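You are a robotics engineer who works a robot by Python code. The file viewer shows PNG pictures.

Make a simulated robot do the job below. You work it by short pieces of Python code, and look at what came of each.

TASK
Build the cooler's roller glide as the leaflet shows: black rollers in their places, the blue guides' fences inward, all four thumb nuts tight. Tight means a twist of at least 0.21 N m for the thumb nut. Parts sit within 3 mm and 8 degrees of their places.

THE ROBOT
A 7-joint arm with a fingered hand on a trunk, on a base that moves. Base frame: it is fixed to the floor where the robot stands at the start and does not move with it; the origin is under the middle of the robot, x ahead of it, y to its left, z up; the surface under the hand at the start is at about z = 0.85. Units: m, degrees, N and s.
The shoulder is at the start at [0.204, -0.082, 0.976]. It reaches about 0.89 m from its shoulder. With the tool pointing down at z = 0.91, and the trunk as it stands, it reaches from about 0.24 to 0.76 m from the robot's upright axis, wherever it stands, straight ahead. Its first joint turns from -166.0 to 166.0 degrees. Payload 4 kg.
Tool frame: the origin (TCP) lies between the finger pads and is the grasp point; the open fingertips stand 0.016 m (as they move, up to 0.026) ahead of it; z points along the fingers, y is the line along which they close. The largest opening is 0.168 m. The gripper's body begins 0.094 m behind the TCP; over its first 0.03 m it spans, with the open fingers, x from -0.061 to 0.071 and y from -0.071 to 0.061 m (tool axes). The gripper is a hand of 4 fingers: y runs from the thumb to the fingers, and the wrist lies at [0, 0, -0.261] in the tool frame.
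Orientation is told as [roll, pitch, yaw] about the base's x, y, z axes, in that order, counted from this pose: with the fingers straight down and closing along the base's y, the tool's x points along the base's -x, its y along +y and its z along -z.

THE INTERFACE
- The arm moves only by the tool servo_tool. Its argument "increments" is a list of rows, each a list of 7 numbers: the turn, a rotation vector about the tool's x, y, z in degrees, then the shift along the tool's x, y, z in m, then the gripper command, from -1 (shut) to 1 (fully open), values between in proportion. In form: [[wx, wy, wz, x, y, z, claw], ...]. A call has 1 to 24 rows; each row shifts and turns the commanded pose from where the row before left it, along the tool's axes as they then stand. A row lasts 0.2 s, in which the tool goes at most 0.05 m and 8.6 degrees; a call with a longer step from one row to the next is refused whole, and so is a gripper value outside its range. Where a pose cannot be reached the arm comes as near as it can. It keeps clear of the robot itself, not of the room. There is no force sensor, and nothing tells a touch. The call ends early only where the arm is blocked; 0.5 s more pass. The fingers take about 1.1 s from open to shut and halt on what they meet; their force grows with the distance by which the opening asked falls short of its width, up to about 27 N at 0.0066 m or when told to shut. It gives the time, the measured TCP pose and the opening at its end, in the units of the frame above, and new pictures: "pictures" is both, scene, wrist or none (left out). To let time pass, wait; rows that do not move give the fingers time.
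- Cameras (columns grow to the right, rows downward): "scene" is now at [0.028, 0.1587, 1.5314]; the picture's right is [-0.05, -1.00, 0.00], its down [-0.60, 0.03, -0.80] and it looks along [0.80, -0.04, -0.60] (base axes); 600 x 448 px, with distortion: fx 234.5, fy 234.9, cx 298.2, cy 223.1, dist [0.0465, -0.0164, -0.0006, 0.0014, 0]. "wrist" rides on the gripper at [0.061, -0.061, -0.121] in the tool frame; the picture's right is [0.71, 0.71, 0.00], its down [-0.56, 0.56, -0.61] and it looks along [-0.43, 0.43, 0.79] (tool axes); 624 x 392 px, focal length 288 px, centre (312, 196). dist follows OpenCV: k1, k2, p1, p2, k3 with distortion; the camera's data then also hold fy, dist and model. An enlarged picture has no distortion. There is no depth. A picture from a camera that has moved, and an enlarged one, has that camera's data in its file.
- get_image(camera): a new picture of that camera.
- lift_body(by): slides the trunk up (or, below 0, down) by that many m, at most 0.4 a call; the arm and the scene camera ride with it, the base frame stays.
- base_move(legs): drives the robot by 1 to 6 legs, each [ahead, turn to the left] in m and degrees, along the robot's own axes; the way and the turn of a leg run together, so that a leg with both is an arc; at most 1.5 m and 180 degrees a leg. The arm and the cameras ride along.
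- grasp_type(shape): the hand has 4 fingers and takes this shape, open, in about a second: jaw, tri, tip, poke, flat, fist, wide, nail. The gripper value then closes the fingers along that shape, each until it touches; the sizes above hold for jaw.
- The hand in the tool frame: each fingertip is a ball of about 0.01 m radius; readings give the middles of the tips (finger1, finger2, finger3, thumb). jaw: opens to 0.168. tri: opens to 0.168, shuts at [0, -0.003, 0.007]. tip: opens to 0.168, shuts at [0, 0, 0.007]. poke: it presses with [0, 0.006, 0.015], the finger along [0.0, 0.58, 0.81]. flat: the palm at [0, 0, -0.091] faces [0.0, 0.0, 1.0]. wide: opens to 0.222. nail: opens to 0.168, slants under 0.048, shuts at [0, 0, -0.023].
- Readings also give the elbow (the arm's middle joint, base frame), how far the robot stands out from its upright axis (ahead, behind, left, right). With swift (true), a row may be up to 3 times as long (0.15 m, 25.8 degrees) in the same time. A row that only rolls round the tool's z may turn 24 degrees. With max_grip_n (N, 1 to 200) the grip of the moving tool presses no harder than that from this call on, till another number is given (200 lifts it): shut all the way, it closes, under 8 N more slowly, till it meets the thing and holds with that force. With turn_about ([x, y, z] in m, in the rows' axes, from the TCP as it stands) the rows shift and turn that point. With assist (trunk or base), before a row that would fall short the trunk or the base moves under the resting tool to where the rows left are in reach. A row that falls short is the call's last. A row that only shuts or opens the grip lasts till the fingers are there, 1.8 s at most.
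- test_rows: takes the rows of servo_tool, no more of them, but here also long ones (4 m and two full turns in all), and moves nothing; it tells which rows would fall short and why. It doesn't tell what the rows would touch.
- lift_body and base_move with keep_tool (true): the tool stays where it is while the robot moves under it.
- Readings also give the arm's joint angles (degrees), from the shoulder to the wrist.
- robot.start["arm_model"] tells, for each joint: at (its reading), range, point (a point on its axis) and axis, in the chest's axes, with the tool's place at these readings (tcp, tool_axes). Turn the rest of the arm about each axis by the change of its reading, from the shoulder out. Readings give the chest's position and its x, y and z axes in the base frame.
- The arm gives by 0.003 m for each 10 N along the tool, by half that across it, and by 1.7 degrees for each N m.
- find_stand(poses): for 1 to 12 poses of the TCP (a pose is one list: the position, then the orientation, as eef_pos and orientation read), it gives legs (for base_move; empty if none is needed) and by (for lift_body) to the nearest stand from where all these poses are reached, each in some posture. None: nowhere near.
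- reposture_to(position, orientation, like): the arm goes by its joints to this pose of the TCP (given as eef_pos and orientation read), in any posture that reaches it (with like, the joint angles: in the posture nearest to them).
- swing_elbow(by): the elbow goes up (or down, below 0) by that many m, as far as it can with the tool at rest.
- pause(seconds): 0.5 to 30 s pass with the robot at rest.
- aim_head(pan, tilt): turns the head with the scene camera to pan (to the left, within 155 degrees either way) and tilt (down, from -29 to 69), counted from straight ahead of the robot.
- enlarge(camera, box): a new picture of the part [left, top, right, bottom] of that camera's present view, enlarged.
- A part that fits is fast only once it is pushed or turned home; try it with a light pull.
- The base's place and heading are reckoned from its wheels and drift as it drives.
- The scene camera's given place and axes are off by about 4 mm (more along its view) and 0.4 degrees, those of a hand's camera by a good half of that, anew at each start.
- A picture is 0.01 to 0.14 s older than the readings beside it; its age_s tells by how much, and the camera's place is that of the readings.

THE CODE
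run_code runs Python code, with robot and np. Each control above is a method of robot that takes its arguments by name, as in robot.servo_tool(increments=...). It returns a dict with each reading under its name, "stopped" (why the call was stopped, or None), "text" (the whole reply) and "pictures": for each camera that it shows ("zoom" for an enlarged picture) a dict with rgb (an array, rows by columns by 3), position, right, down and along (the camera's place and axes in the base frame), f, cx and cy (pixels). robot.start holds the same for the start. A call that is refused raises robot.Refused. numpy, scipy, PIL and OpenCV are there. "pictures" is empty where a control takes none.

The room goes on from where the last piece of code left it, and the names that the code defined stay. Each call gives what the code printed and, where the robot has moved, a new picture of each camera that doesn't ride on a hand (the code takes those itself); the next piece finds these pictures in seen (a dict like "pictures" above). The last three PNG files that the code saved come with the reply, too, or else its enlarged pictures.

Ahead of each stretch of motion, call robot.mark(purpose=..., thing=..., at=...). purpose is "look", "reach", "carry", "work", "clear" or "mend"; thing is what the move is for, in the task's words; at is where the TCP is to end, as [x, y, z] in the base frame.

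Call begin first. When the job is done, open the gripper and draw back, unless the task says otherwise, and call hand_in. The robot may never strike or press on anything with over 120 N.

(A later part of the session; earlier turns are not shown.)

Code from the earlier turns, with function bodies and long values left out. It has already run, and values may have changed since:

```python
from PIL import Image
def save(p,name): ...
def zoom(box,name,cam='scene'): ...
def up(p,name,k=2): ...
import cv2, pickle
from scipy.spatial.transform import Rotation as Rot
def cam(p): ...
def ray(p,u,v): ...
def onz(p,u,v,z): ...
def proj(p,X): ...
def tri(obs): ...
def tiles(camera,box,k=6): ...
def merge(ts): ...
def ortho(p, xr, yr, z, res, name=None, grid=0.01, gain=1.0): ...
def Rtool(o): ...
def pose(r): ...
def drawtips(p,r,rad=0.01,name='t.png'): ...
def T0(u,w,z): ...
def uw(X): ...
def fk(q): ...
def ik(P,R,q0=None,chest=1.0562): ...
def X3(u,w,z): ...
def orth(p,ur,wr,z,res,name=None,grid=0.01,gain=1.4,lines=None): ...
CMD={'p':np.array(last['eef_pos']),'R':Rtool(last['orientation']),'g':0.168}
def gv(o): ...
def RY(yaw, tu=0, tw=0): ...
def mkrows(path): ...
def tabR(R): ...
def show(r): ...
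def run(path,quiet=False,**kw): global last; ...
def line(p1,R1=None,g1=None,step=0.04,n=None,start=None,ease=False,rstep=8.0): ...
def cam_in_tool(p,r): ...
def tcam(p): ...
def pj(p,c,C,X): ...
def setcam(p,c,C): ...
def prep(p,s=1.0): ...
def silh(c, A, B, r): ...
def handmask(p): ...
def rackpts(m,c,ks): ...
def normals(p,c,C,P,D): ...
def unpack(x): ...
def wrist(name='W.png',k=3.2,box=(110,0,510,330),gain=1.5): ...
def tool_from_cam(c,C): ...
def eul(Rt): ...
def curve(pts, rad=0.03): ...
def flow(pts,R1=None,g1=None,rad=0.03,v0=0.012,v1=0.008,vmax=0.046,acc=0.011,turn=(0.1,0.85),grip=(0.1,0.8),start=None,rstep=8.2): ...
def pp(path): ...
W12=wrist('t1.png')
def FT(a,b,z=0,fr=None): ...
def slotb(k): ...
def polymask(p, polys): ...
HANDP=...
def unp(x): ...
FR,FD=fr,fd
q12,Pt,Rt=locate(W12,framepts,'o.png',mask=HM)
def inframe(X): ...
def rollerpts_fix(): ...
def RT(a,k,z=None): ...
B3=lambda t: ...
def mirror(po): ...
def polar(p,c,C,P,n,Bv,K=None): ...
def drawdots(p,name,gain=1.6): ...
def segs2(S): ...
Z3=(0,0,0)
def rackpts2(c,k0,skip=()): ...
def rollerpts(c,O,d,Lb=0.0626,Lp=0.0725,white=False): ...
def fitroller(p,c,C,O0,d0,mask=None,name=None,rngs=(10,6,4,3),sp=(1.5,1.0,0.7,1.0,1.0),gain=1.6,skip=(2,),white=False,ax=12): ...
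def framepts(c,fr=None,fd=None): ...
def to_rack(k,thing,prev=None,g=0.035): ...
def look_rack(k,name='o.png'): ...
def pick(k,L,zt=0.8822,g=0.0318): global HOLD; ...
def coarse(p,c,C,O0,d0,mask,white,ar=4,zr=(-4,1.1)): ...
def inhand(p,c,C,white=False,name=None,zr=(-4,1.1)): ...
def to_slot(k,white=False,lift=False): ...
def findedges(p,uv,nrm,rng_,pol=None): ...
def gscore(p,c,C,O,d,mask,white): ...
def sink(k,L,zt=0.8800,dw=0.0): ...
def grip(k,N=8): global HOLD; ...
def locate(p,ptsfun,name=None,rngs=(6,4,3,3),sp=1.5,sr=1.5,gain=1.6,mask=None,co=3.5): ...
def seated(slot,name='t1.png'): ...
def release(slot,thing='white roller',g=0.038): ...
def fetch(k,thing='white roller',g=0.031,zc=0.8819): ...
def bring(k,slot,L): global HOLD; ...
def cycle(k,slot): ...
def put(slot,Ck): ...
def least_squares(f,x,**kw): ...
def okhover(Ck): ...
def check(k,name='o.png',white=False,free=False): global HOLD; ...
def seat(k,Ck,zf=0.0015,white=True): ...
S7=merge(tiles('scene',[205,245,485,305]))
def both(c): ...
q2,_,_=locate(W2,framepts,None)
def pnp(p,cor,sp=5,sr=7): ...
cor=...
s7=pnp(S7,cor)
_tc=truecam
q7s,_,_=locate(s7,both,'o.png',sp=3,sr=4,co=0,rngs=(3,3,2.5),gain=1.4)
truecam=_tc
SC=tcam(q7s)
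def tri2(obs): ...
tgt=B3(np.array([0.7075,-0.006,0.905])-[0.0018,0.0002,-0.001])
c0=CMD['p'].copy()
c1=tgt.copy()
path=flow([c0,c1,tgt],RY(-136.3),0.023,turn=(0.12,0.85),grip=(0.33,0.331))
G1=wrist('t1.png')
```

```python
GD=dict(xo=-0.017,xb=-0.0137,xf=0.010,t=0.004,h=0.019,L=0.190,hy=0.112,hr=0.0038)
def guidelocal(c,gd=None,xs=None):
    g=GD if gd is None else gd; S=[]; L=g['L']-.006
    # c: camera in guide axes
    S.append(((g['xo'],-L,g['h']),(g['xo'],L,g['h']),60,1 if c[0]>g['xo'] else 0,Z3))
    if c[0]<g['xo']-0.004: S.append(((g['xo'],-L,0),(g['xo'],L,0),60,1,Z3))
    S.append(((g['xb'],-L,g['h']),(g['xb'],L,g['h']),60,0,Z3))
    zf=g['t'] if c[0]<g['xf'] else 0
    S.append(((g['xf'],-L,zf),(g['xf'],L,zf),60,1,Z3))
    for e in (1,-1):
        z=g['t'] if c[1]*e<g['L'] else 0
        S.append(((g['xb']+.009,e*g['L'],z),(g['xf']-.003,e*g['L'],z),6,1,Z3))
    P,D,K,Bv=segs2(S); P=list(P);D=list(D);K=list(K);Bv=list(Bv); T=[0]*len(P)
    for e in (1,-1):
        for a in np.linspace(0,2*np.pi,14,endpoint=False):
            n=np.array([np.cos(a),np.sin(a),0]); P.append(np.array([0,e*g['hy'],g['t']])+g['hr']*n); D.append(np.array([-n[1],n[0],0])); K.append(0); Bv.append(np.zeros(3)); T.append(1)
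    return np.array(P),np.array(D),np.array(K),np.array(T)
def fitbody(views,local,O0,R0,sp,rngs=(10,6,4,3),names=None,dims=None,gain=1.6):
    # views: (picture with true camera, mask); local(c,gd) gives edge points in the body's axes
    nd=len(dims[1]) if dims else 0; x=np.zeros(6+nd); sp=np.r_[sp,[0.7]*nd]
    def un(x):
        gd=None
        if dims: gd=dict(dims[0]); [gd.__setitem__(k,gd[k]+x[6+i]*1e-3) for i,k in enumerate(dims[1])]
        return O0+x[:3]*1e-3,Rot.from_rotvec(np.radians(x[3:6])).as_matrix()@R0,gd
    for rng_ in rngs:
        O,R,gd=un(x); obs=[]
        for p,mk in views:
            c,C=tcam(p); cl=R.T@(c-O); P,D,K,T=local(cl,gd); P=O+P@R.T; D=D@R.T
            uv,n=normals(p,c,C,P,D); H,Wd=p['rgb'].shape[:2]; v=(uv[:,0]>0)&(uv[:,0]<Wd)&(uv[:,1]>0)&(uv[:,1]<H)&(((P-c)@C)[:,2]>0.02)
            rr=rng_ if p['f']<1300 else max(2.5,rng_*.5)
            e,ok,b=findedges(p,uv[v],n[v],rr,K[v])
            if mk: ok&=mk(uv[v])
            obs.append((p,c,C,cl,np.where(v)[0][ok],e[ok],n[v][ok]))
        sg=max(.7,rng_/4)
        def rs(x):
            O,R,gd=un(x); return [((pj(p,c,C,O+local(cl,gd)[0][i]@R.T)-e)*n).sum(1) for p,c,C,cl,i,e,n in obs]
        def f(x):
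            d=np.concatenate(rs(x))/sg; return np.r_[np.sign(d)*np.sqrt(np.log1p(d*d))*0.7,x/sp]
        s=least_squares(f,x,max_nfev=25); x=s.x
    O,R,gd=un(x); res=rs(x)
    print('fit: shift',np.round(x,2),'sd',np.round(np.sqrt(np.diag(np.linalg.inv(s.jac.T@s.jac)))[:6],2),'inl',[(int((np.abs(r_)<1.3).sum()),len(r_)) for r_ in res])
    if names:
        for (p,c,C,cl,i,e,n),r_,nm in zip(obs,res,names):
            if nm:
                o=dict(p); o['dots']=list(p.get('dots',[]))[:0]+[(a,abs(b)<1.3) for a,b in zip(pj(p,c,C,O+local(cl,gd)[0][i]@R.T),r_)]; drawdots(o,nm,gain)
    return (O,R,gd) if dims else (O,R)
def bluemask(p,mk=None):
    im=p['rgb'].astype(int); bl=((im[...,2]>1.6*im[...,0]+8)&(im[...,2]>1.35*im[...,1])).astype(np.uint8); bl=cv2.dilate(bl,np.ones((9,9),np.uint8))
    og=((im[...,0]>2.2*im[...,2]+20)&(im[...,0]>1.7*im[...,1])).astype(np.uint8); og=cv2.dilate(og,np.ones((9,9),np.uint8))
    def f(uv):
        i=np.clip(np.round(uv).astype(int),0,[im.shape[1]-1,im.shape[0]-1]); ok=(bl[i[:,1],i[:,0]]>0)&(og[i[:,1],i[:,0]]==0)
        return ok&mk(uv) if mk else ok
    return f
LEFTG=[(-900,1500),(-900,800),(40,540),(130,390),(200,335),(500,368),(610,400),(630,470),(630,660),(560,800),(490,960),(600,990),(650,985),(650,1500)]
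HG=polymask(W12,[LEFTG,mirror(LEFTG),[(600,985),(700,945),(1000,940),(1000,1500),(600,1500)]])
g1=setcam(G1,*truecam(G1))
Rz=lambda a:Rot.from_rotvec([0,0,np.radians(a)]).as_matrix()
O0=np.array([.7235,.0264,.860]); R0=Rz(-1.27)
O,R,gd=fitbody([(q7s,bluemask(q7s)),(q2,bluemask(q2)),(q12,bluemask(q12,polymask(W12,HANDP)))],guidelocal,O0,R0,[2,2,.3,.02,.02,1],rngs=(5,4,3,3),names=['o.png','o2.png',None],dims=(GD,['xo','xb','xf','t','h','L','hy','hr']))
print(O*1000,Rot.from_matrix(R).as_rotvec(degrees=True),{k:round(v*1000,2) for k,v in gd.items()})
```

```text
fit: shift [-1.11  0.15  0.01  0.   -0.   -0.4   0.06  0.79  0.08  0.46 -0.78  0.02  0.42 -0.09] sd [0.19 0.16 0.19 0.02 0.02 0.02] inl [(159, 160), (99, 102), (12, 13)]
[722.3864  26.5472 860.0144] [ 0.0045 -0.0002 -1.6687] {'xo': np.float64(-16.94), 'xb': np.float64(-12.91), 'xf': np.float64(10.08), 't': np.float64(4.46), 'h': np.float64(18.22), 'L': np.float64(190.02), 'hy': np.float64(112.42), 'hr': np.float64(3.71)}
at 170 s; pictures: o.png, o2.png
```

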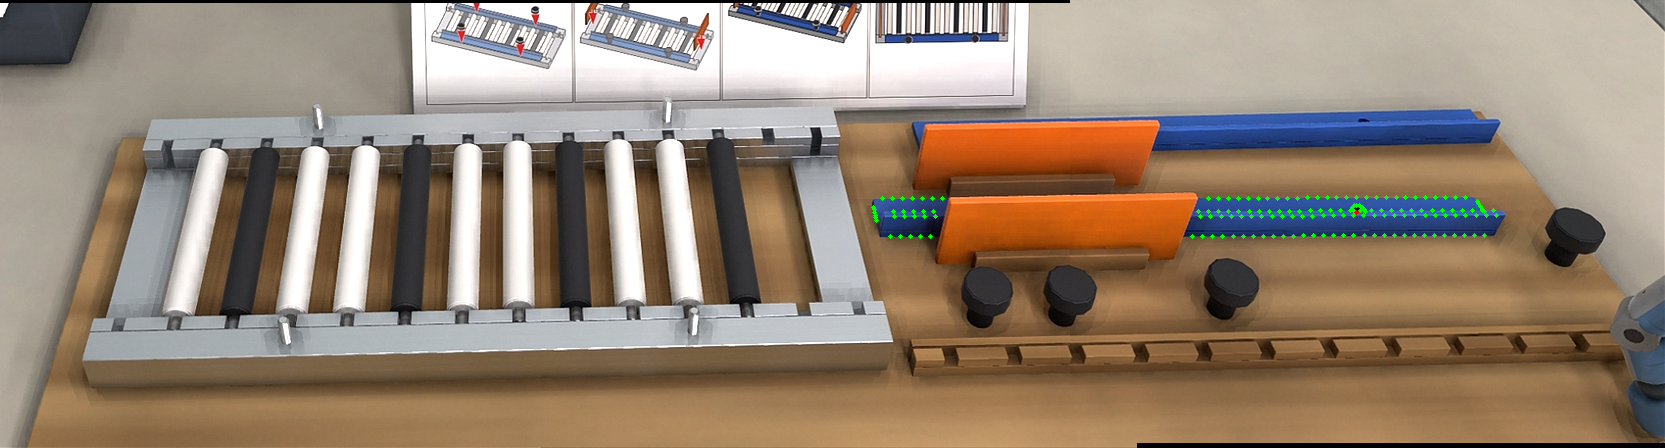

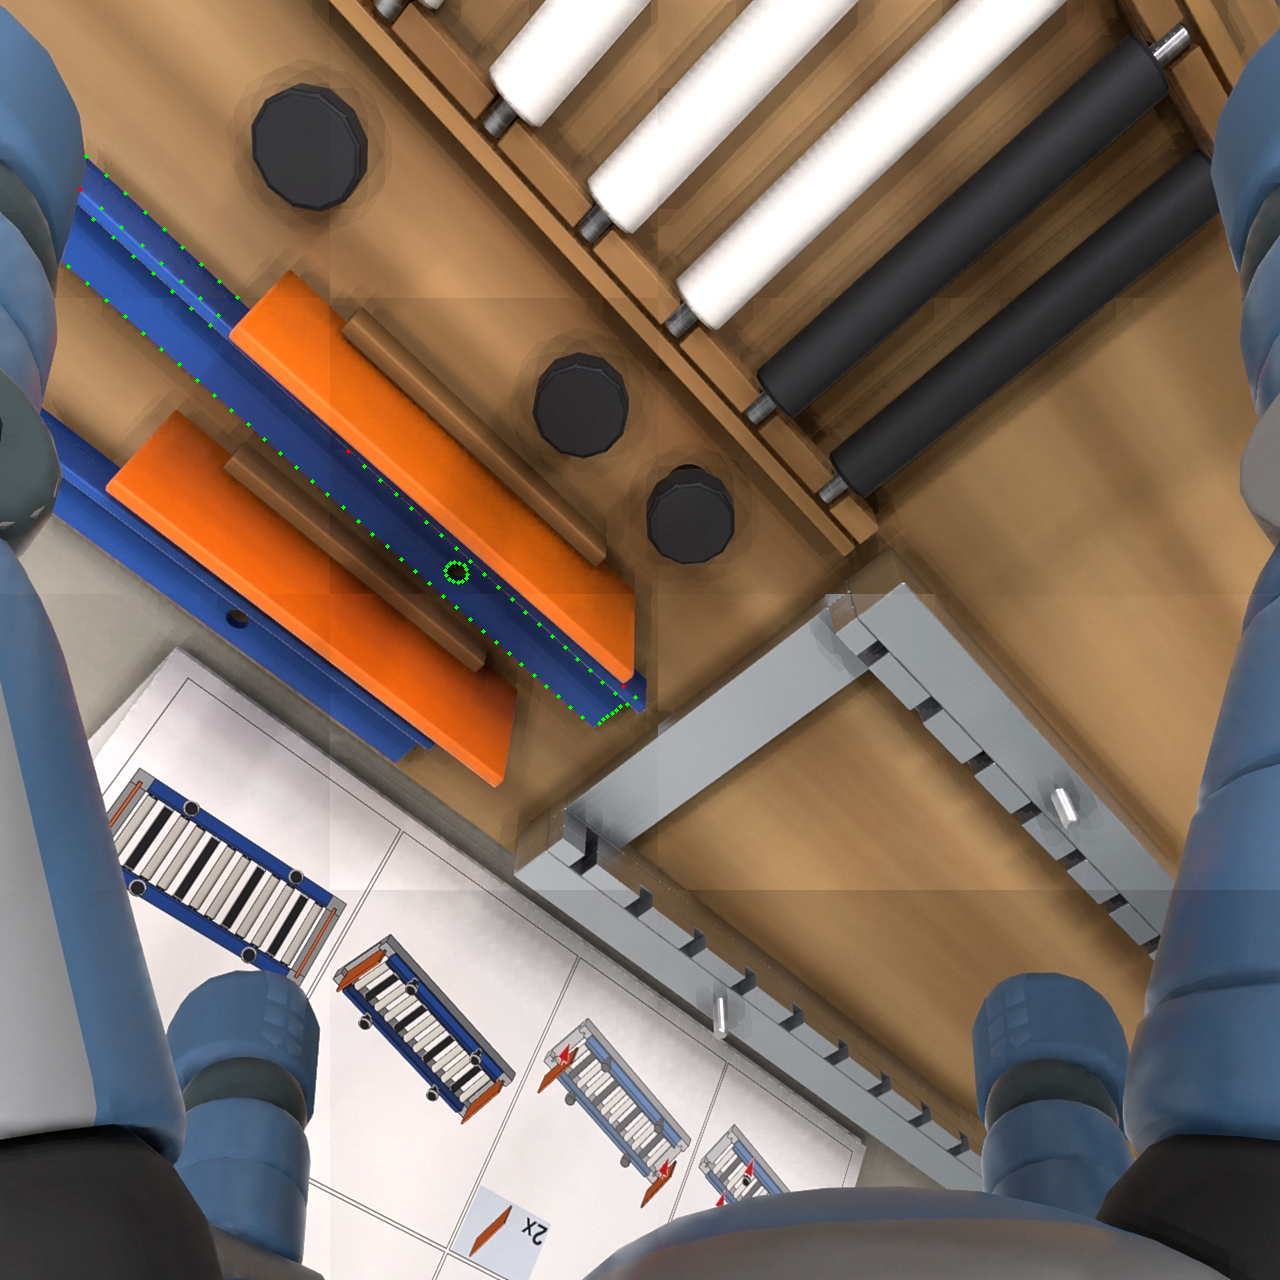

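```python
GD={k:float(v) for k,v in gd.items()}; GD['hy']=0.1122; GA=(O.copy(),R.copy())
def gworld(G):
    def f(c):
        P,D,K,T=guidelocal(G[1].T@(c-G[0])); return G[0]+P@G[1].T,D@G[1].T,K
    return f
qg,Pt,Rt=locate(G1,gworld(GA),'o.png',mask=bluemask(G1,HG),rngs=(8,5,3,3))
print('TCP in guide',GA[1].T@(Pt-GA[0])*1000,'fence mid',(GD['xo']+GD['xb'])*500)
```

```text
locate: corr [ 0.78 -1.25  1.4  -0.95  0.06  1.53] inl 98 / 98  TCP [707.06  -6.02 905.29] rot [  -0.06   -0.17 -136.17]  -cmd [ 1.36  0.18 -0.71]
TCP in guide [-14.3731 -32.9928  45.2771] fence mid -14.921965821116986
at 170 s; pictures: o.png
```

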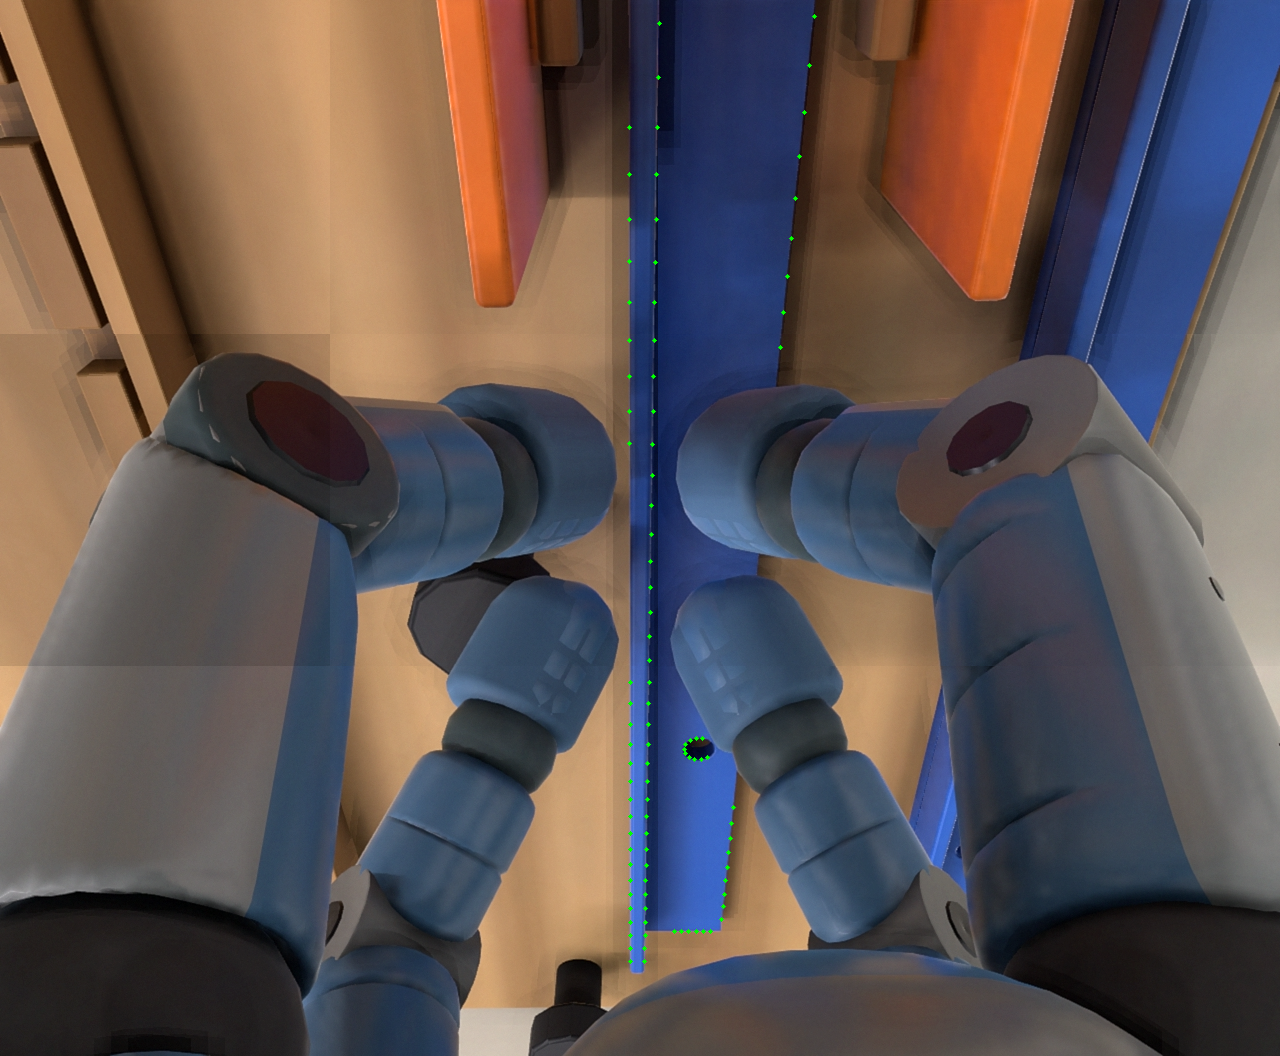

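```python
want=GA[0]+GA[1]@np.array([-0.0152,-0.030,0.0208]); p1=CMD['p']+B3(want-Pt)
R1=RY(-136.75); p0=CMD['p'].copy()
path=[(np.r_[p1[:2],z],R1,CMD['g']) for z in (0.898,0.889,0.884,p1[2])]
run(path)
run([(CMD['p'],CMD['R'],0.0)],max_grip_n=20)
G2=wrist(None); qg,Pt,Rt=locate(G2,gworld(GA),'o.png',mask=bluemask(G2,HG),rngs=(8,5,3,3))
print('TCP in guide',GA[1].T@(Pt-GA[0])*1000)
```

```text
t 171.3 uwz [707.2  -1.8 882. ] rot(u,w,z) [   0.06   -0.21 -136.7 ] err mm [2.2 1.4 0.5] deg [ 0.06 -0.21  0.05] open 0.0228 stop None
   q [18.7, 13.7, 33.0, 87.5, -0.3, 59.4, 15.8] tips [[0.0211, -0.0003, 0.0077], [-0.0002, 0.0206, 0.0059], [-0.0205, -0.0005, 0.0073], [0.0001, -0.022, 0.0068]] chest z 1.0558
t 172.7 uwz [706.5  -2.  880.8] rot(u,w,z) [  -0.     -0.14 -136.7 ] err mm [ 1.6  1.2 -0.7] deg [-0.   -0.14  0.05] open 0.0101 stop None
   q [18.7, 13.7, 33.0, 87.6, -0.2, 59.4, 15.8] tips [[0.0118, 0.0006, 0.0055], [0.0005, 0.0123, 0.0053], [-0.0121, -0.0007, 0.0064], [-0.0002, -0.0124, 0.0047]] chest z 1.0557
locate: corr [ 0.45 -0.54  0.97 -0.31 -0.23  2.07] inl 78 / 81  TCP [706.14  -1.66 881.79] rot [   0.11   -0.14 -136.59]  -cmd [1.18 1.53 0.26]
TCP in guide [-15.4165 -28.6618  21.7749]
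at 173 s; pictures: scene, o.png
```

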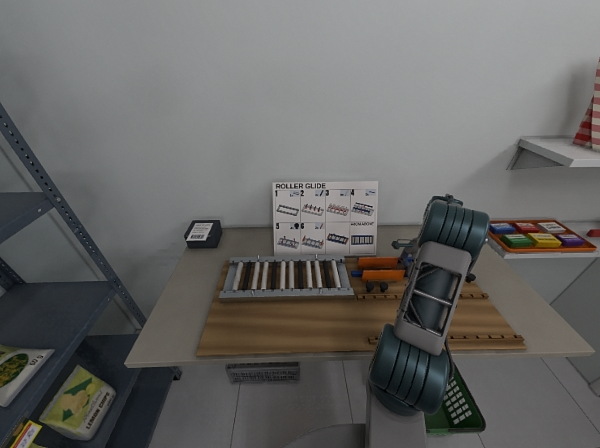

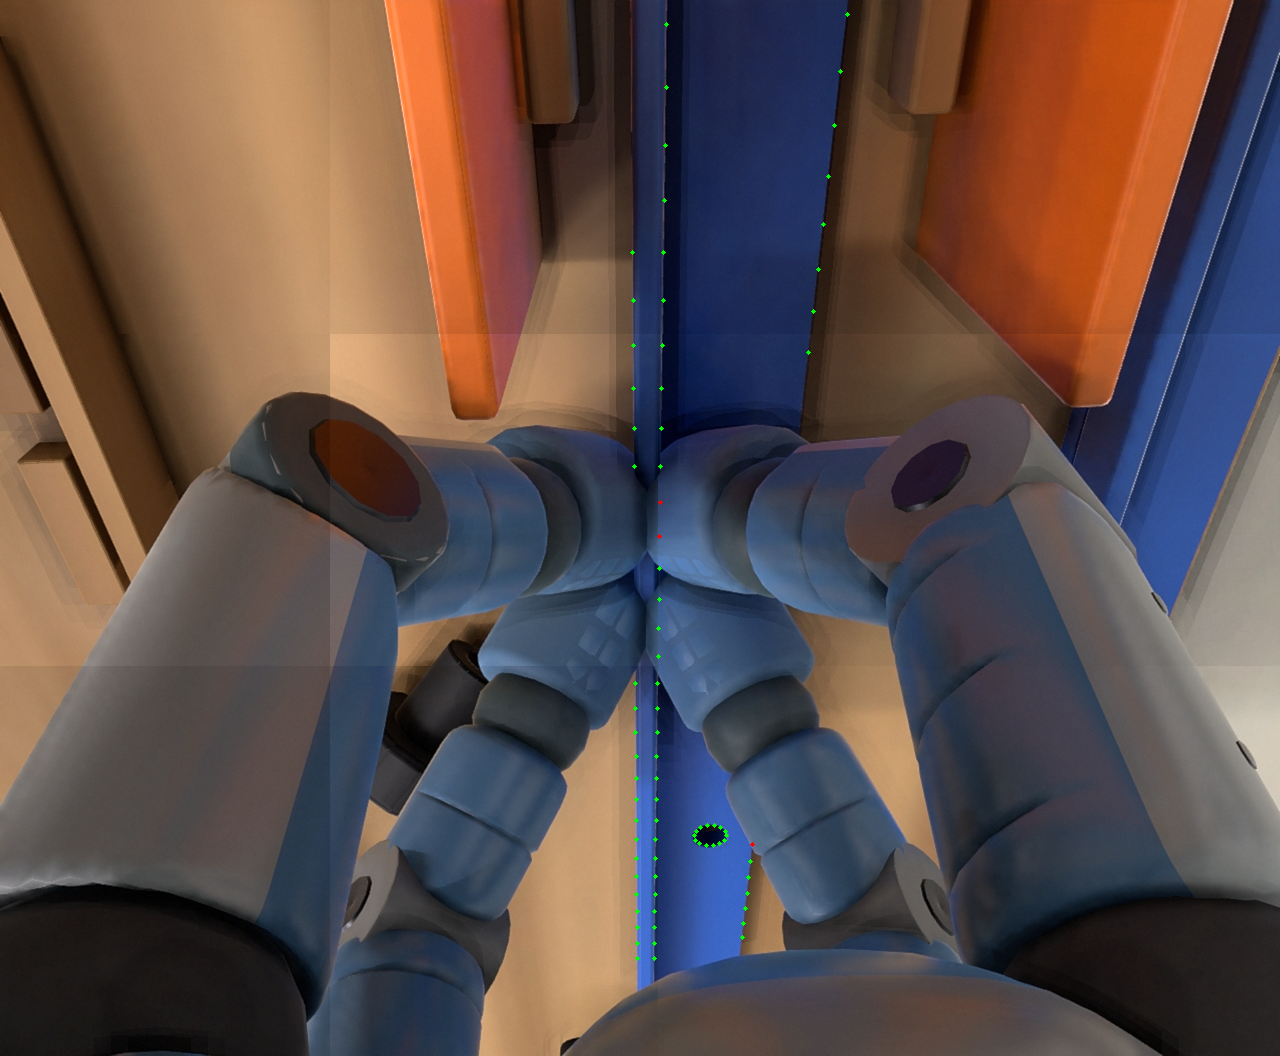

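```python
import inspect
S8=merge(tiles('scene',[250,225,500,325])); save(S8,'S8.png'); print(S8['rgb'].shape)
G3=wrist('G3.png')
```

```text
(597, 1478, 3)
at 173 s; pictures: S8.png, G3.png
```

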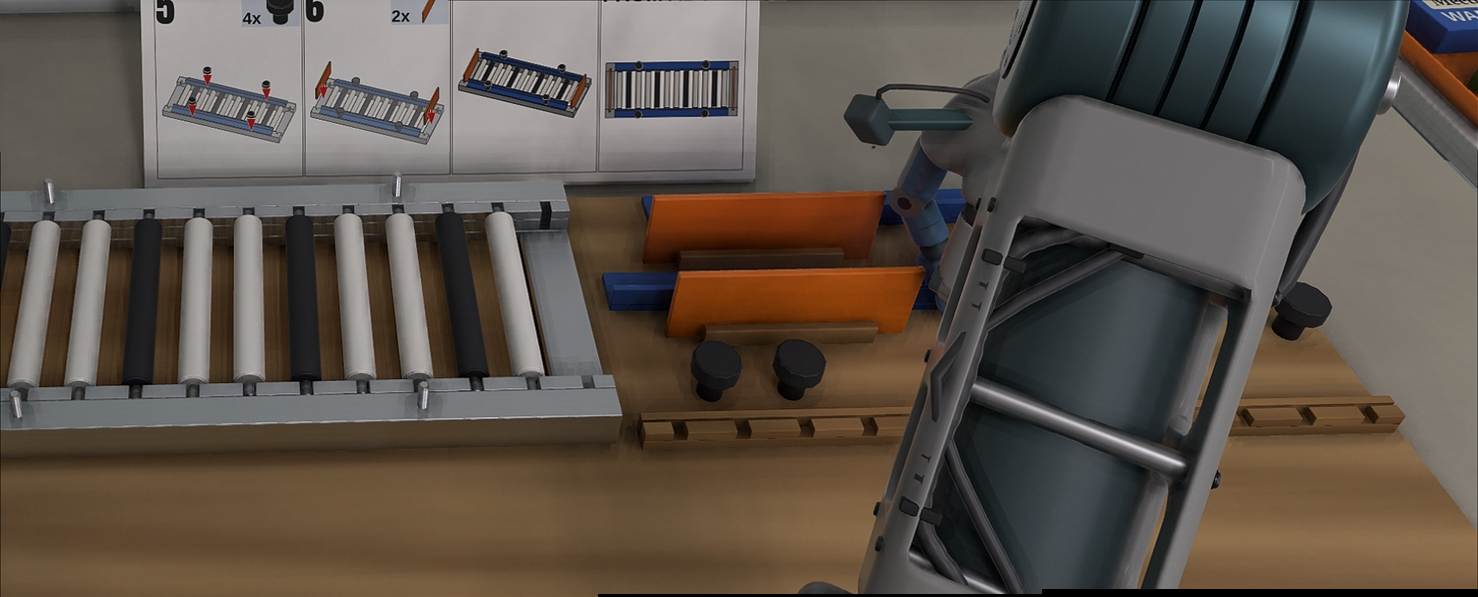

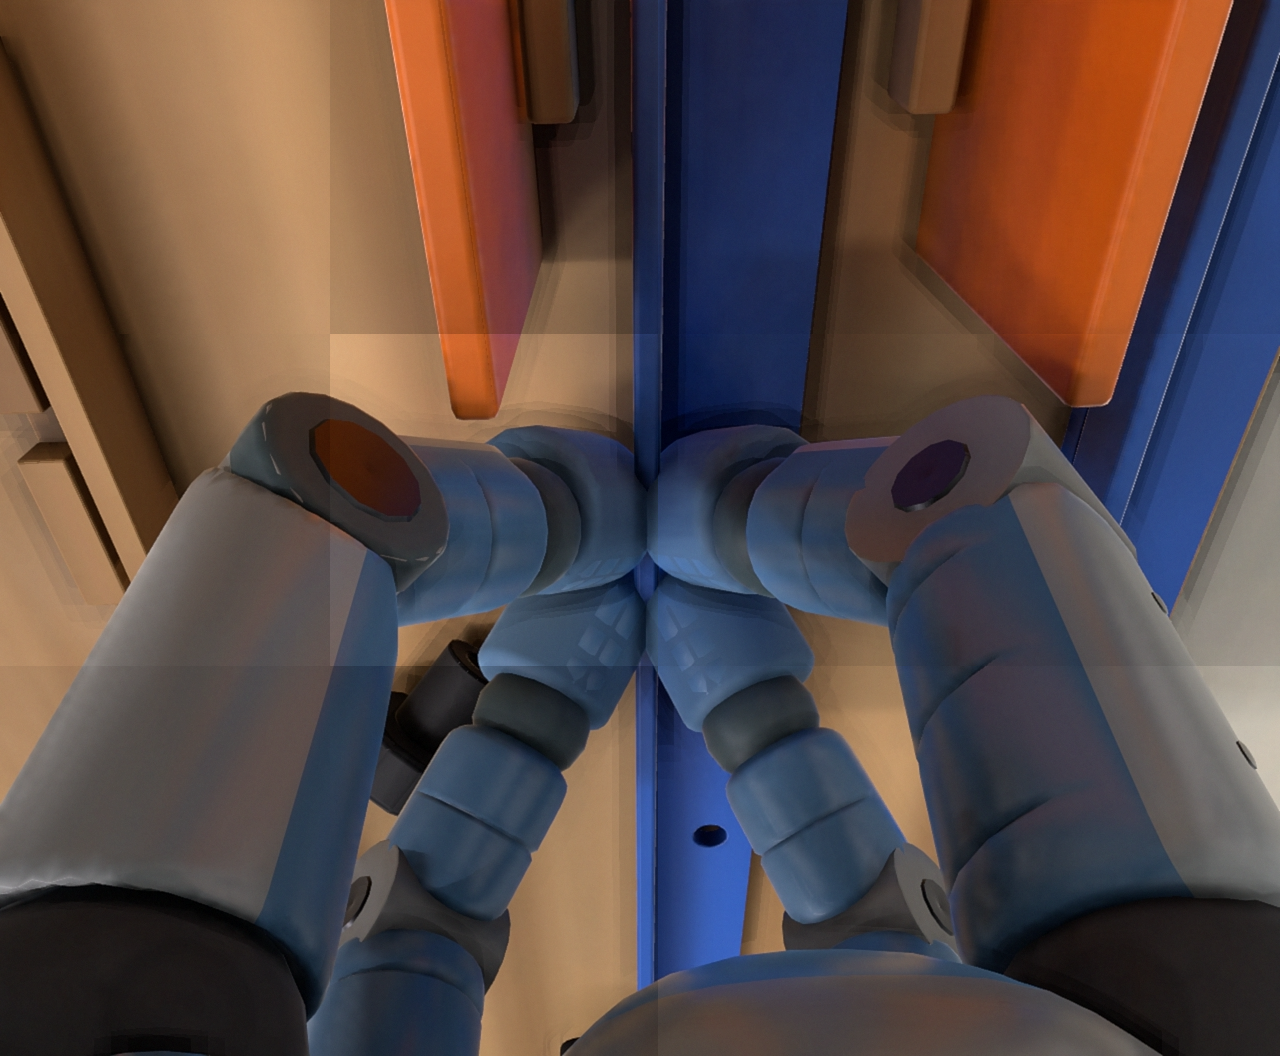

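```python
def box_of(p,x,y,w=104,cam='wrist'):
    u=312+(x-p['cx'])*288/p['f']; v=196+(y-p['cy'])*288/p['f']; h=w*392/624
    return [u-w/2,v-h/2,u+w/2,v+h/2]
z=zoom(box_of(G3,430,720),'Z.png','wrist')
im=np.clip(z['rgb'].astype(float)**0.6*10,0,255).astype(np.uint8); Image.fromarray(cv2.resize(im,None,fx=2,fy=2,interpolation=cv2.INTER_CUBIC)).save('Z.png')
c,C=truecam(G3)
def ray(p,c,C,x,y,zz):
    d=C@np.array([(x-p['cx'])/p['f'],(y-p['cy'])/p['f'],1]); return c+d*(zz-c[2])/d[2]
print(np.round(c*1000,1))
for x,y,zz in [(462,658,.865),(400,750,.875),(710,835,.8644)]: print(np.round(ray(G3,c,C,x,y,zz)*1000,1))
```

```text
[ 708.    84.4 1002.2]
[669.4 -28.7 865. ]
[656.6 -43.3 875. ]
[718.3 -83.7 864.4]
at 173 s; pictures: Z.png
```

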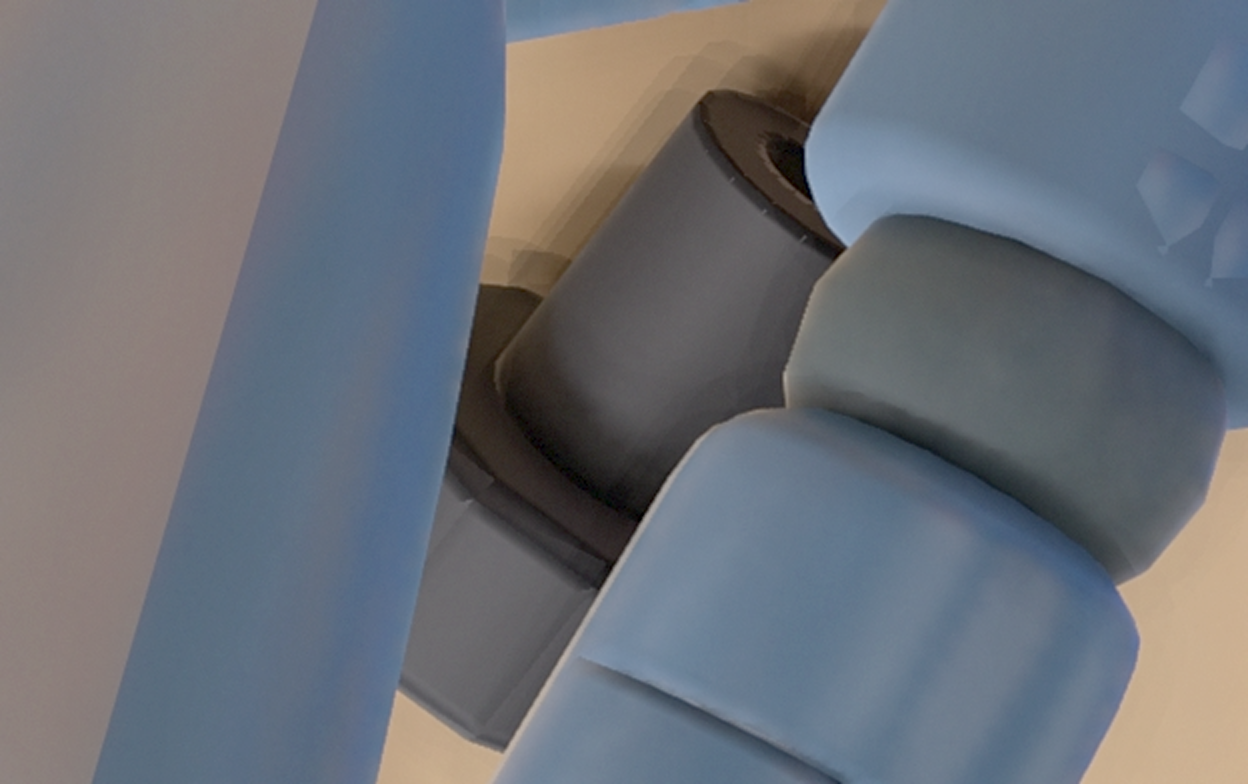

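```python
print(np.round(uw(CMD['p'])*1000,1), np.round(Pt*1000,1), GA)
robot.mark(purpose='carry',thing='blue guide',at=[float(x) for x in X3(0.772,0.4266,0.910)])
p0=CMD['p'].copy()
path=[(p0+np.array([0,0,dz]),CMD['R'],0.0) for dz in (0.003,0.009,0.019,0.033,0.050,0.066,0.077,0.082)]
r=run(path,max_grip_n=20)
G4=wrist('G4.png')
S9=merge(tiles('scene',[330,205,520,315])); save(S9,'S9.png')
```

```text
[705.   -3.2 881.5] [706.1  -1.7 881.8] (array([0.7224, 0.0265, 0.86  ]), array([[ 0.9996,  0.0291, -0.    ],
       [-0.0291,  0.9996, -0.0001],
       [ 0.    ,  0.0001,  1.    ]]))
t 174.6 uwz [706.3  -3.2 963.7] rot(u,w,z) [  -0.08   -0.21 -136.7 ] err mm [1.3 0.  0.2] deg [-0.08 -0.21  0.05] open 0.01 stop None
   q [19.5, 12.7, 27.4, 79.4, -0.3, 73.0, 16.0] tips [[0.0118, 0.0006, 0.0055], [0.0005, 0.0123, 0.0053], [-0.0121, -0.0007, 0.0064], [-0.0002, -0.0124, 0.0047]] chest z 1.0557
at 175 s; pictures: scene, G4.png, S9.png
```

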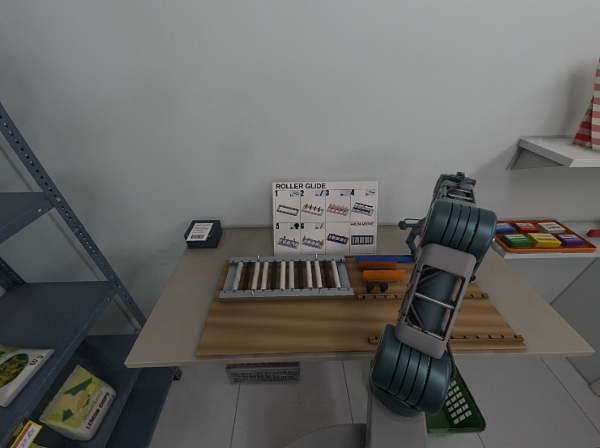

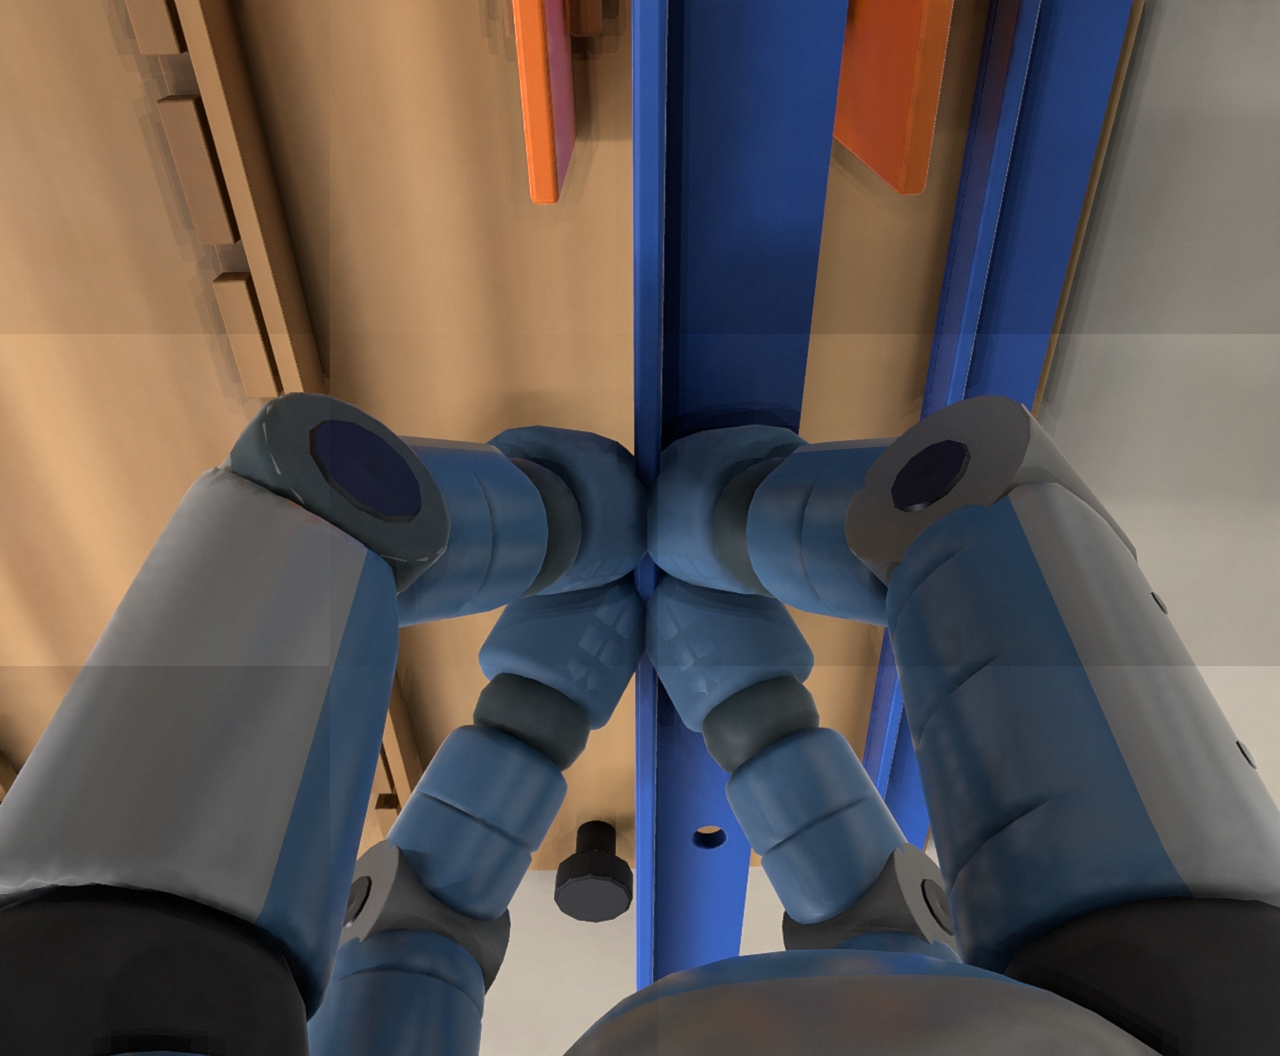

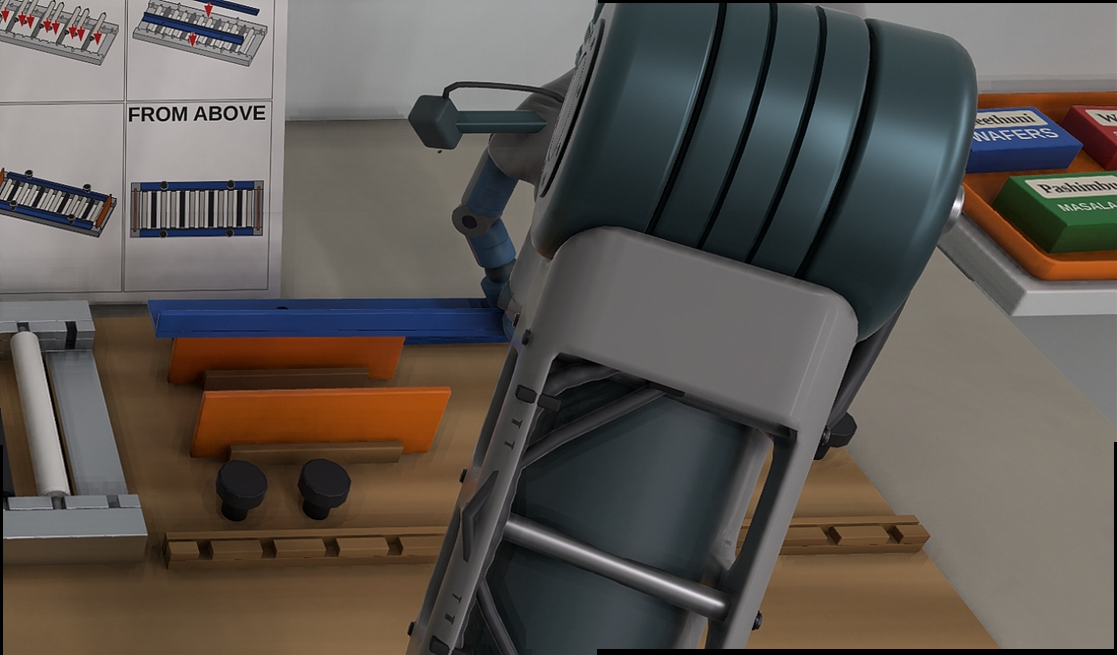

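```python
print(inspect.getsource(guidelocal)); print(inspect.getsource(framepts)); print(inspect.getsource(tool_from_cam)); print(HG)
g4=setcam(G4,*truecam(G4)); P4,R4=tool_from_cam(*tcam(g4)); print(np.round(P4*1000,2),eul(R4))
# in-hand pose before the lift
Oh=Rt.T@(GA[0]-Pt); Rh=Rt.T@GA[1]
O0=P4+R4@Oh; R0=R4@Rh
print(np.round(O0*1000,2),eul(R0))
O1,R1=fitbody([(g4,bluemask(g4,HG))],guidelocal,O0,R0,[1,1,1,1,1,1],rngs=(6,4,3,3),names=['F.png'])
print(np.round(O1*1000,2),eul(R1), np.round(R1.T@(P4-O1)*1000,2))
```

```text
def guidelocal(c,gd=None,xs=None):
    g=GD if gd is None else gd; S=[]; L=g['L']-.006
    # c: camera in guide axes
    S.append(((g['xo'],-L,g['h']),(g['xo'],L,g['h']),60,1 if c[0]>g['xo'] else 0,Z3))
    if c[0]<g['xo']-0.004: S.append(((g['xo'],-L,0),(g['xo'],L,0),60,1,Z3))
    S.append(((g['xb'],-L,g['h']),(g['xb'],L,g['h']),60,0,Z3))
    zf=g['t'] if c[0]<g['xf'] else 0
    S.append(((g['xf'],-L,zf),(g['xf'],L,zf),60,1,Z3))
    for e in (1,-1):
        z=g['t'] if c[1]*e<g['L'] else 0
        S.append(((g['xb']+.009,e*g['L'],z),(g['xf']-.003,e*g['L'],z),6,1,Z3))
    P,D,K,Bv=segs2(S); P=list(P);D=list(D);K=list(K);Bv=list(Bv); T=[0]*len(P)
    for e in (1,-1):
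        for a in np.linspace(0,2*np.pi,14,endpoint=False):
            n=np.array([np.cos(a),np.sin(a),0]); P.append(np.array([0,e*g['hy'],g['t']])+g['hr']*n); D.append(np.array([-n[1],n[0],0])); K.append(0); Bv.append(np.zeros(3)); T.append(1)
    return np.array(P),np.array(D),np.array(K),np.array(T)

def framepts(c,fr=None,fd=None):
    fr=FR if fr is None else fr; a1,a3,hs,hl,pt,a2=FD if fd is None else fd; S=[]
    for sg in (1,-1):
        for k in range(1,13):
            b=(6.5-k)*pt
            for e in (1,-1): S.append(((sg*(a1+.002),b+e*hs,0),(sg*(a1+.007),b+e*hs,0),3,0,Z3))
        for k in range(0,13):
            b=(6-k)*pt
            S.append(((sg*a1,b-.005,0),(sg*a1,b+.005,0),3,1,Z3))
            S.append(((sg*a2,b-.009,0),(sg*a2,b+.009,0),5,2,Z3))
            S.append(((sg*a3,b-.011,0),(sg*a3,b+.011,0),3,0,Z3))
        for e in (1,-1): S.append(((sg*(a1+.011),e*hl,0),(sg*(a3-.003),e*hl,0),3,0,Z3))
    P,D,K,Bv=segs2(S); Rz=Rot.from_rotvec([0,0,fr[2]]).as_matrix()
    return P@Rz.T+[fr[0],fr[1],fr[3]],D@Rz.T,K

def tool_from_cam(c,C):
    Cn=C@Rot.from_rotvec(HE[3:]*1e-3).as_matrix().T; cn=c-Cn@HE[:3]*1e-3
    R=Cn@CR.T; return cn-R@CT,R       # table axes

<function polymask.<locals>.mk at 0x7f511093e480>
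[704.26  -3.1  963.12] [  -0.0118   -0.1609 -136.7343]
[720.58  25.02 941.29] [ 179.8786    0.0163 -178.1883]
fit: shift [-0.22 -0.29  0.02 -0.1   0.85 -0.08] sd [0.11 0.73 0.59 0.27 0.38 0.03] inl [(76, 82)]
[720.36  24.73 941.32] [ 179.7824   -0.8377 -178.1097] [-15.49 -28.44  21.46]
at 175 s; pictures: F.png
```

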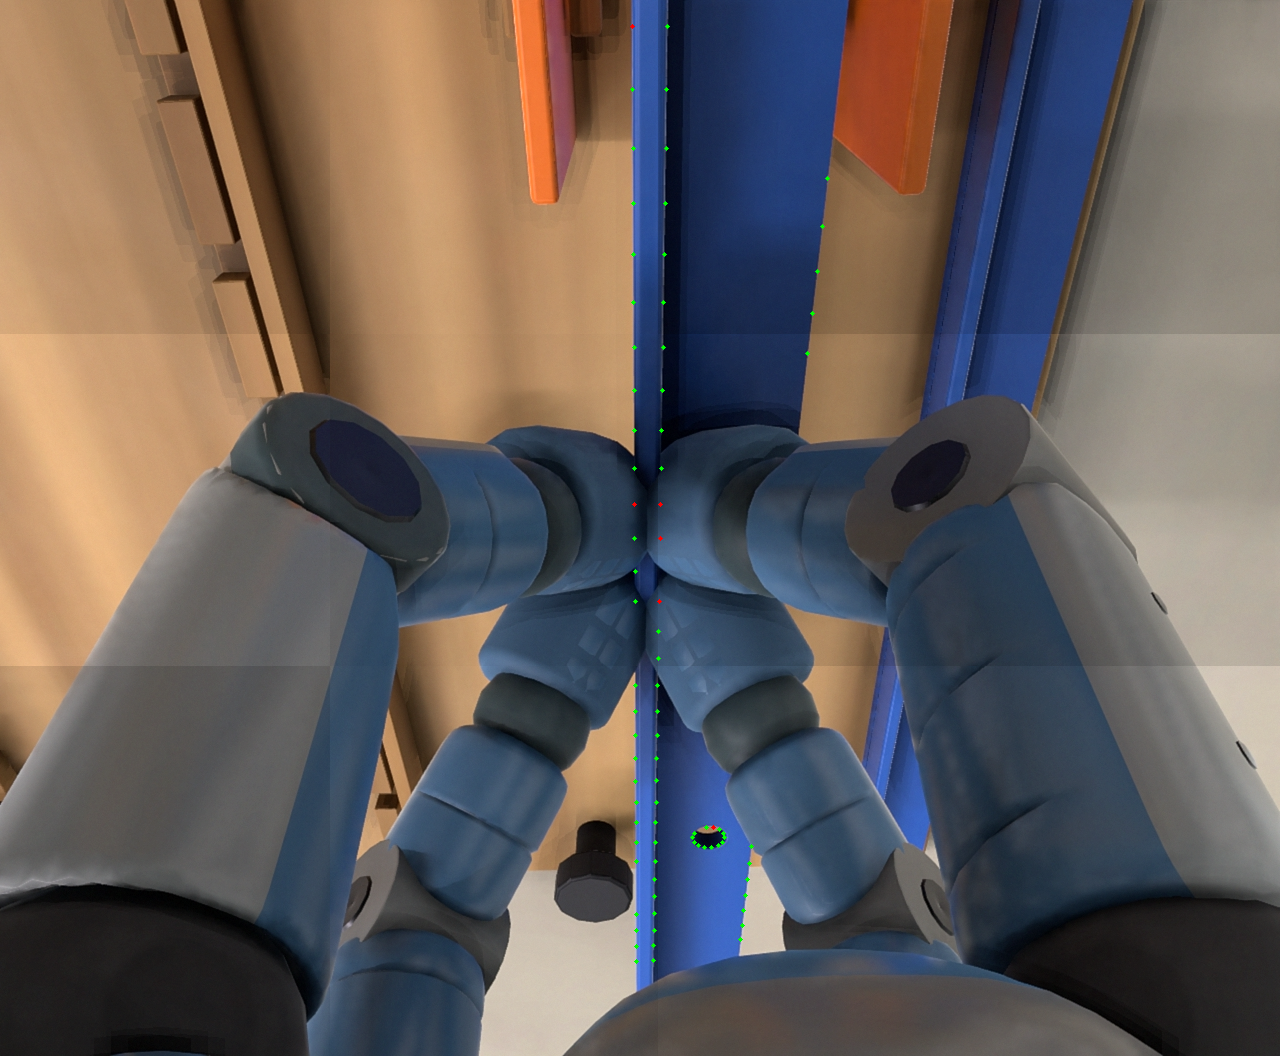

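```python
print(FR, FT(0.0823,0,0))
Hp=R1.T@(P4-O1); HR=R1.T@R4     # tool in guide axes
Rg=Rz(-0.30); Og=np.array(FT(0.0823,0,0)); Og[2]=0.8866+0.027
Pd=Og+Rg@Hp; Rd=Rg@HR
print(np.round(Pd*1000,2),eul(Rd))
yaw=eul(Rd)[2]-0.12
tgt=B3(Pd-np.array([2.8,0.4,-1.5])*1e-3)
top=tgt.copy(); top[2]=CMD['p'][2]
path=flow([top,tgt],RY(yaw),0.0,rad=0.025,v0=0.012,v1=0.006)
pp(path)
t=robot.test_rows(increments=mkrows(path)); print(t['text'])
```

```text
[ 0.7075  0.456  -0.0053  0.8866] [0.7898 0.4556 0.8866]
[774.18 427.26 935.06] [   0.2335   -0.9924 -135.1407]
15 rows
[[707. 710. 715. 721. 727. 734. 740. 747. 754. 760. 764. 768. 771. 771. 771.]
 [  8.  29.  59.  99. 142. 184. 226. 269. 311. 350. 382. 408. 423. 427. 427.]
 [964. 964. 964. 964. 964. 964. 964. 964. 964. 964. 964. 963. 954. 942. 937.]]
every row is in reach
fingertips at the last pose, as now bent (base frame): [[0.84, 0.308, 0.93], [0.837, 0.291, 0.931], [0.821, 0.294, 0.93], [0.823, 0.311, 0.931]]
at 175 s; pictures: scene
```

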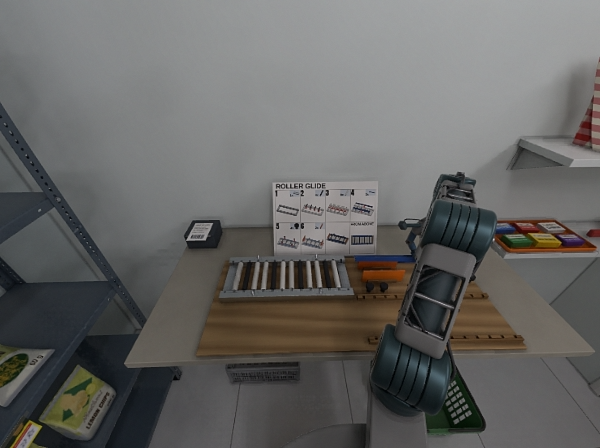

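```python
r=run(path,max_grip_n=20)
G5=wrist('G5.png')
S10=merge(tiles('scene',[215,225,385,305])); save(S10,'S10.png')
```

```text
t 178.1 uwz [773.3 428.  935.4] rot(u,w,z) [   0.07    0.07 -135.4 ] err mm [ 1.9  1.2 -1.2] deg [ 0.07  0.07 -0.14] open 0.01 stop None
   q [-14.6, 1.9, 32.8, 76.5, 0.1, 70.8, 59.1] tips [[0.0119, -0.0008, 0.0044], [0.0005, 0.0123, 0.0053], [-0.0118, -0.0008, 0.0045], [-0.0002, -0.0124, 0.0047]] chest z 1.0557
at 178 s; pictures: scene, G5.png, S10.png
```

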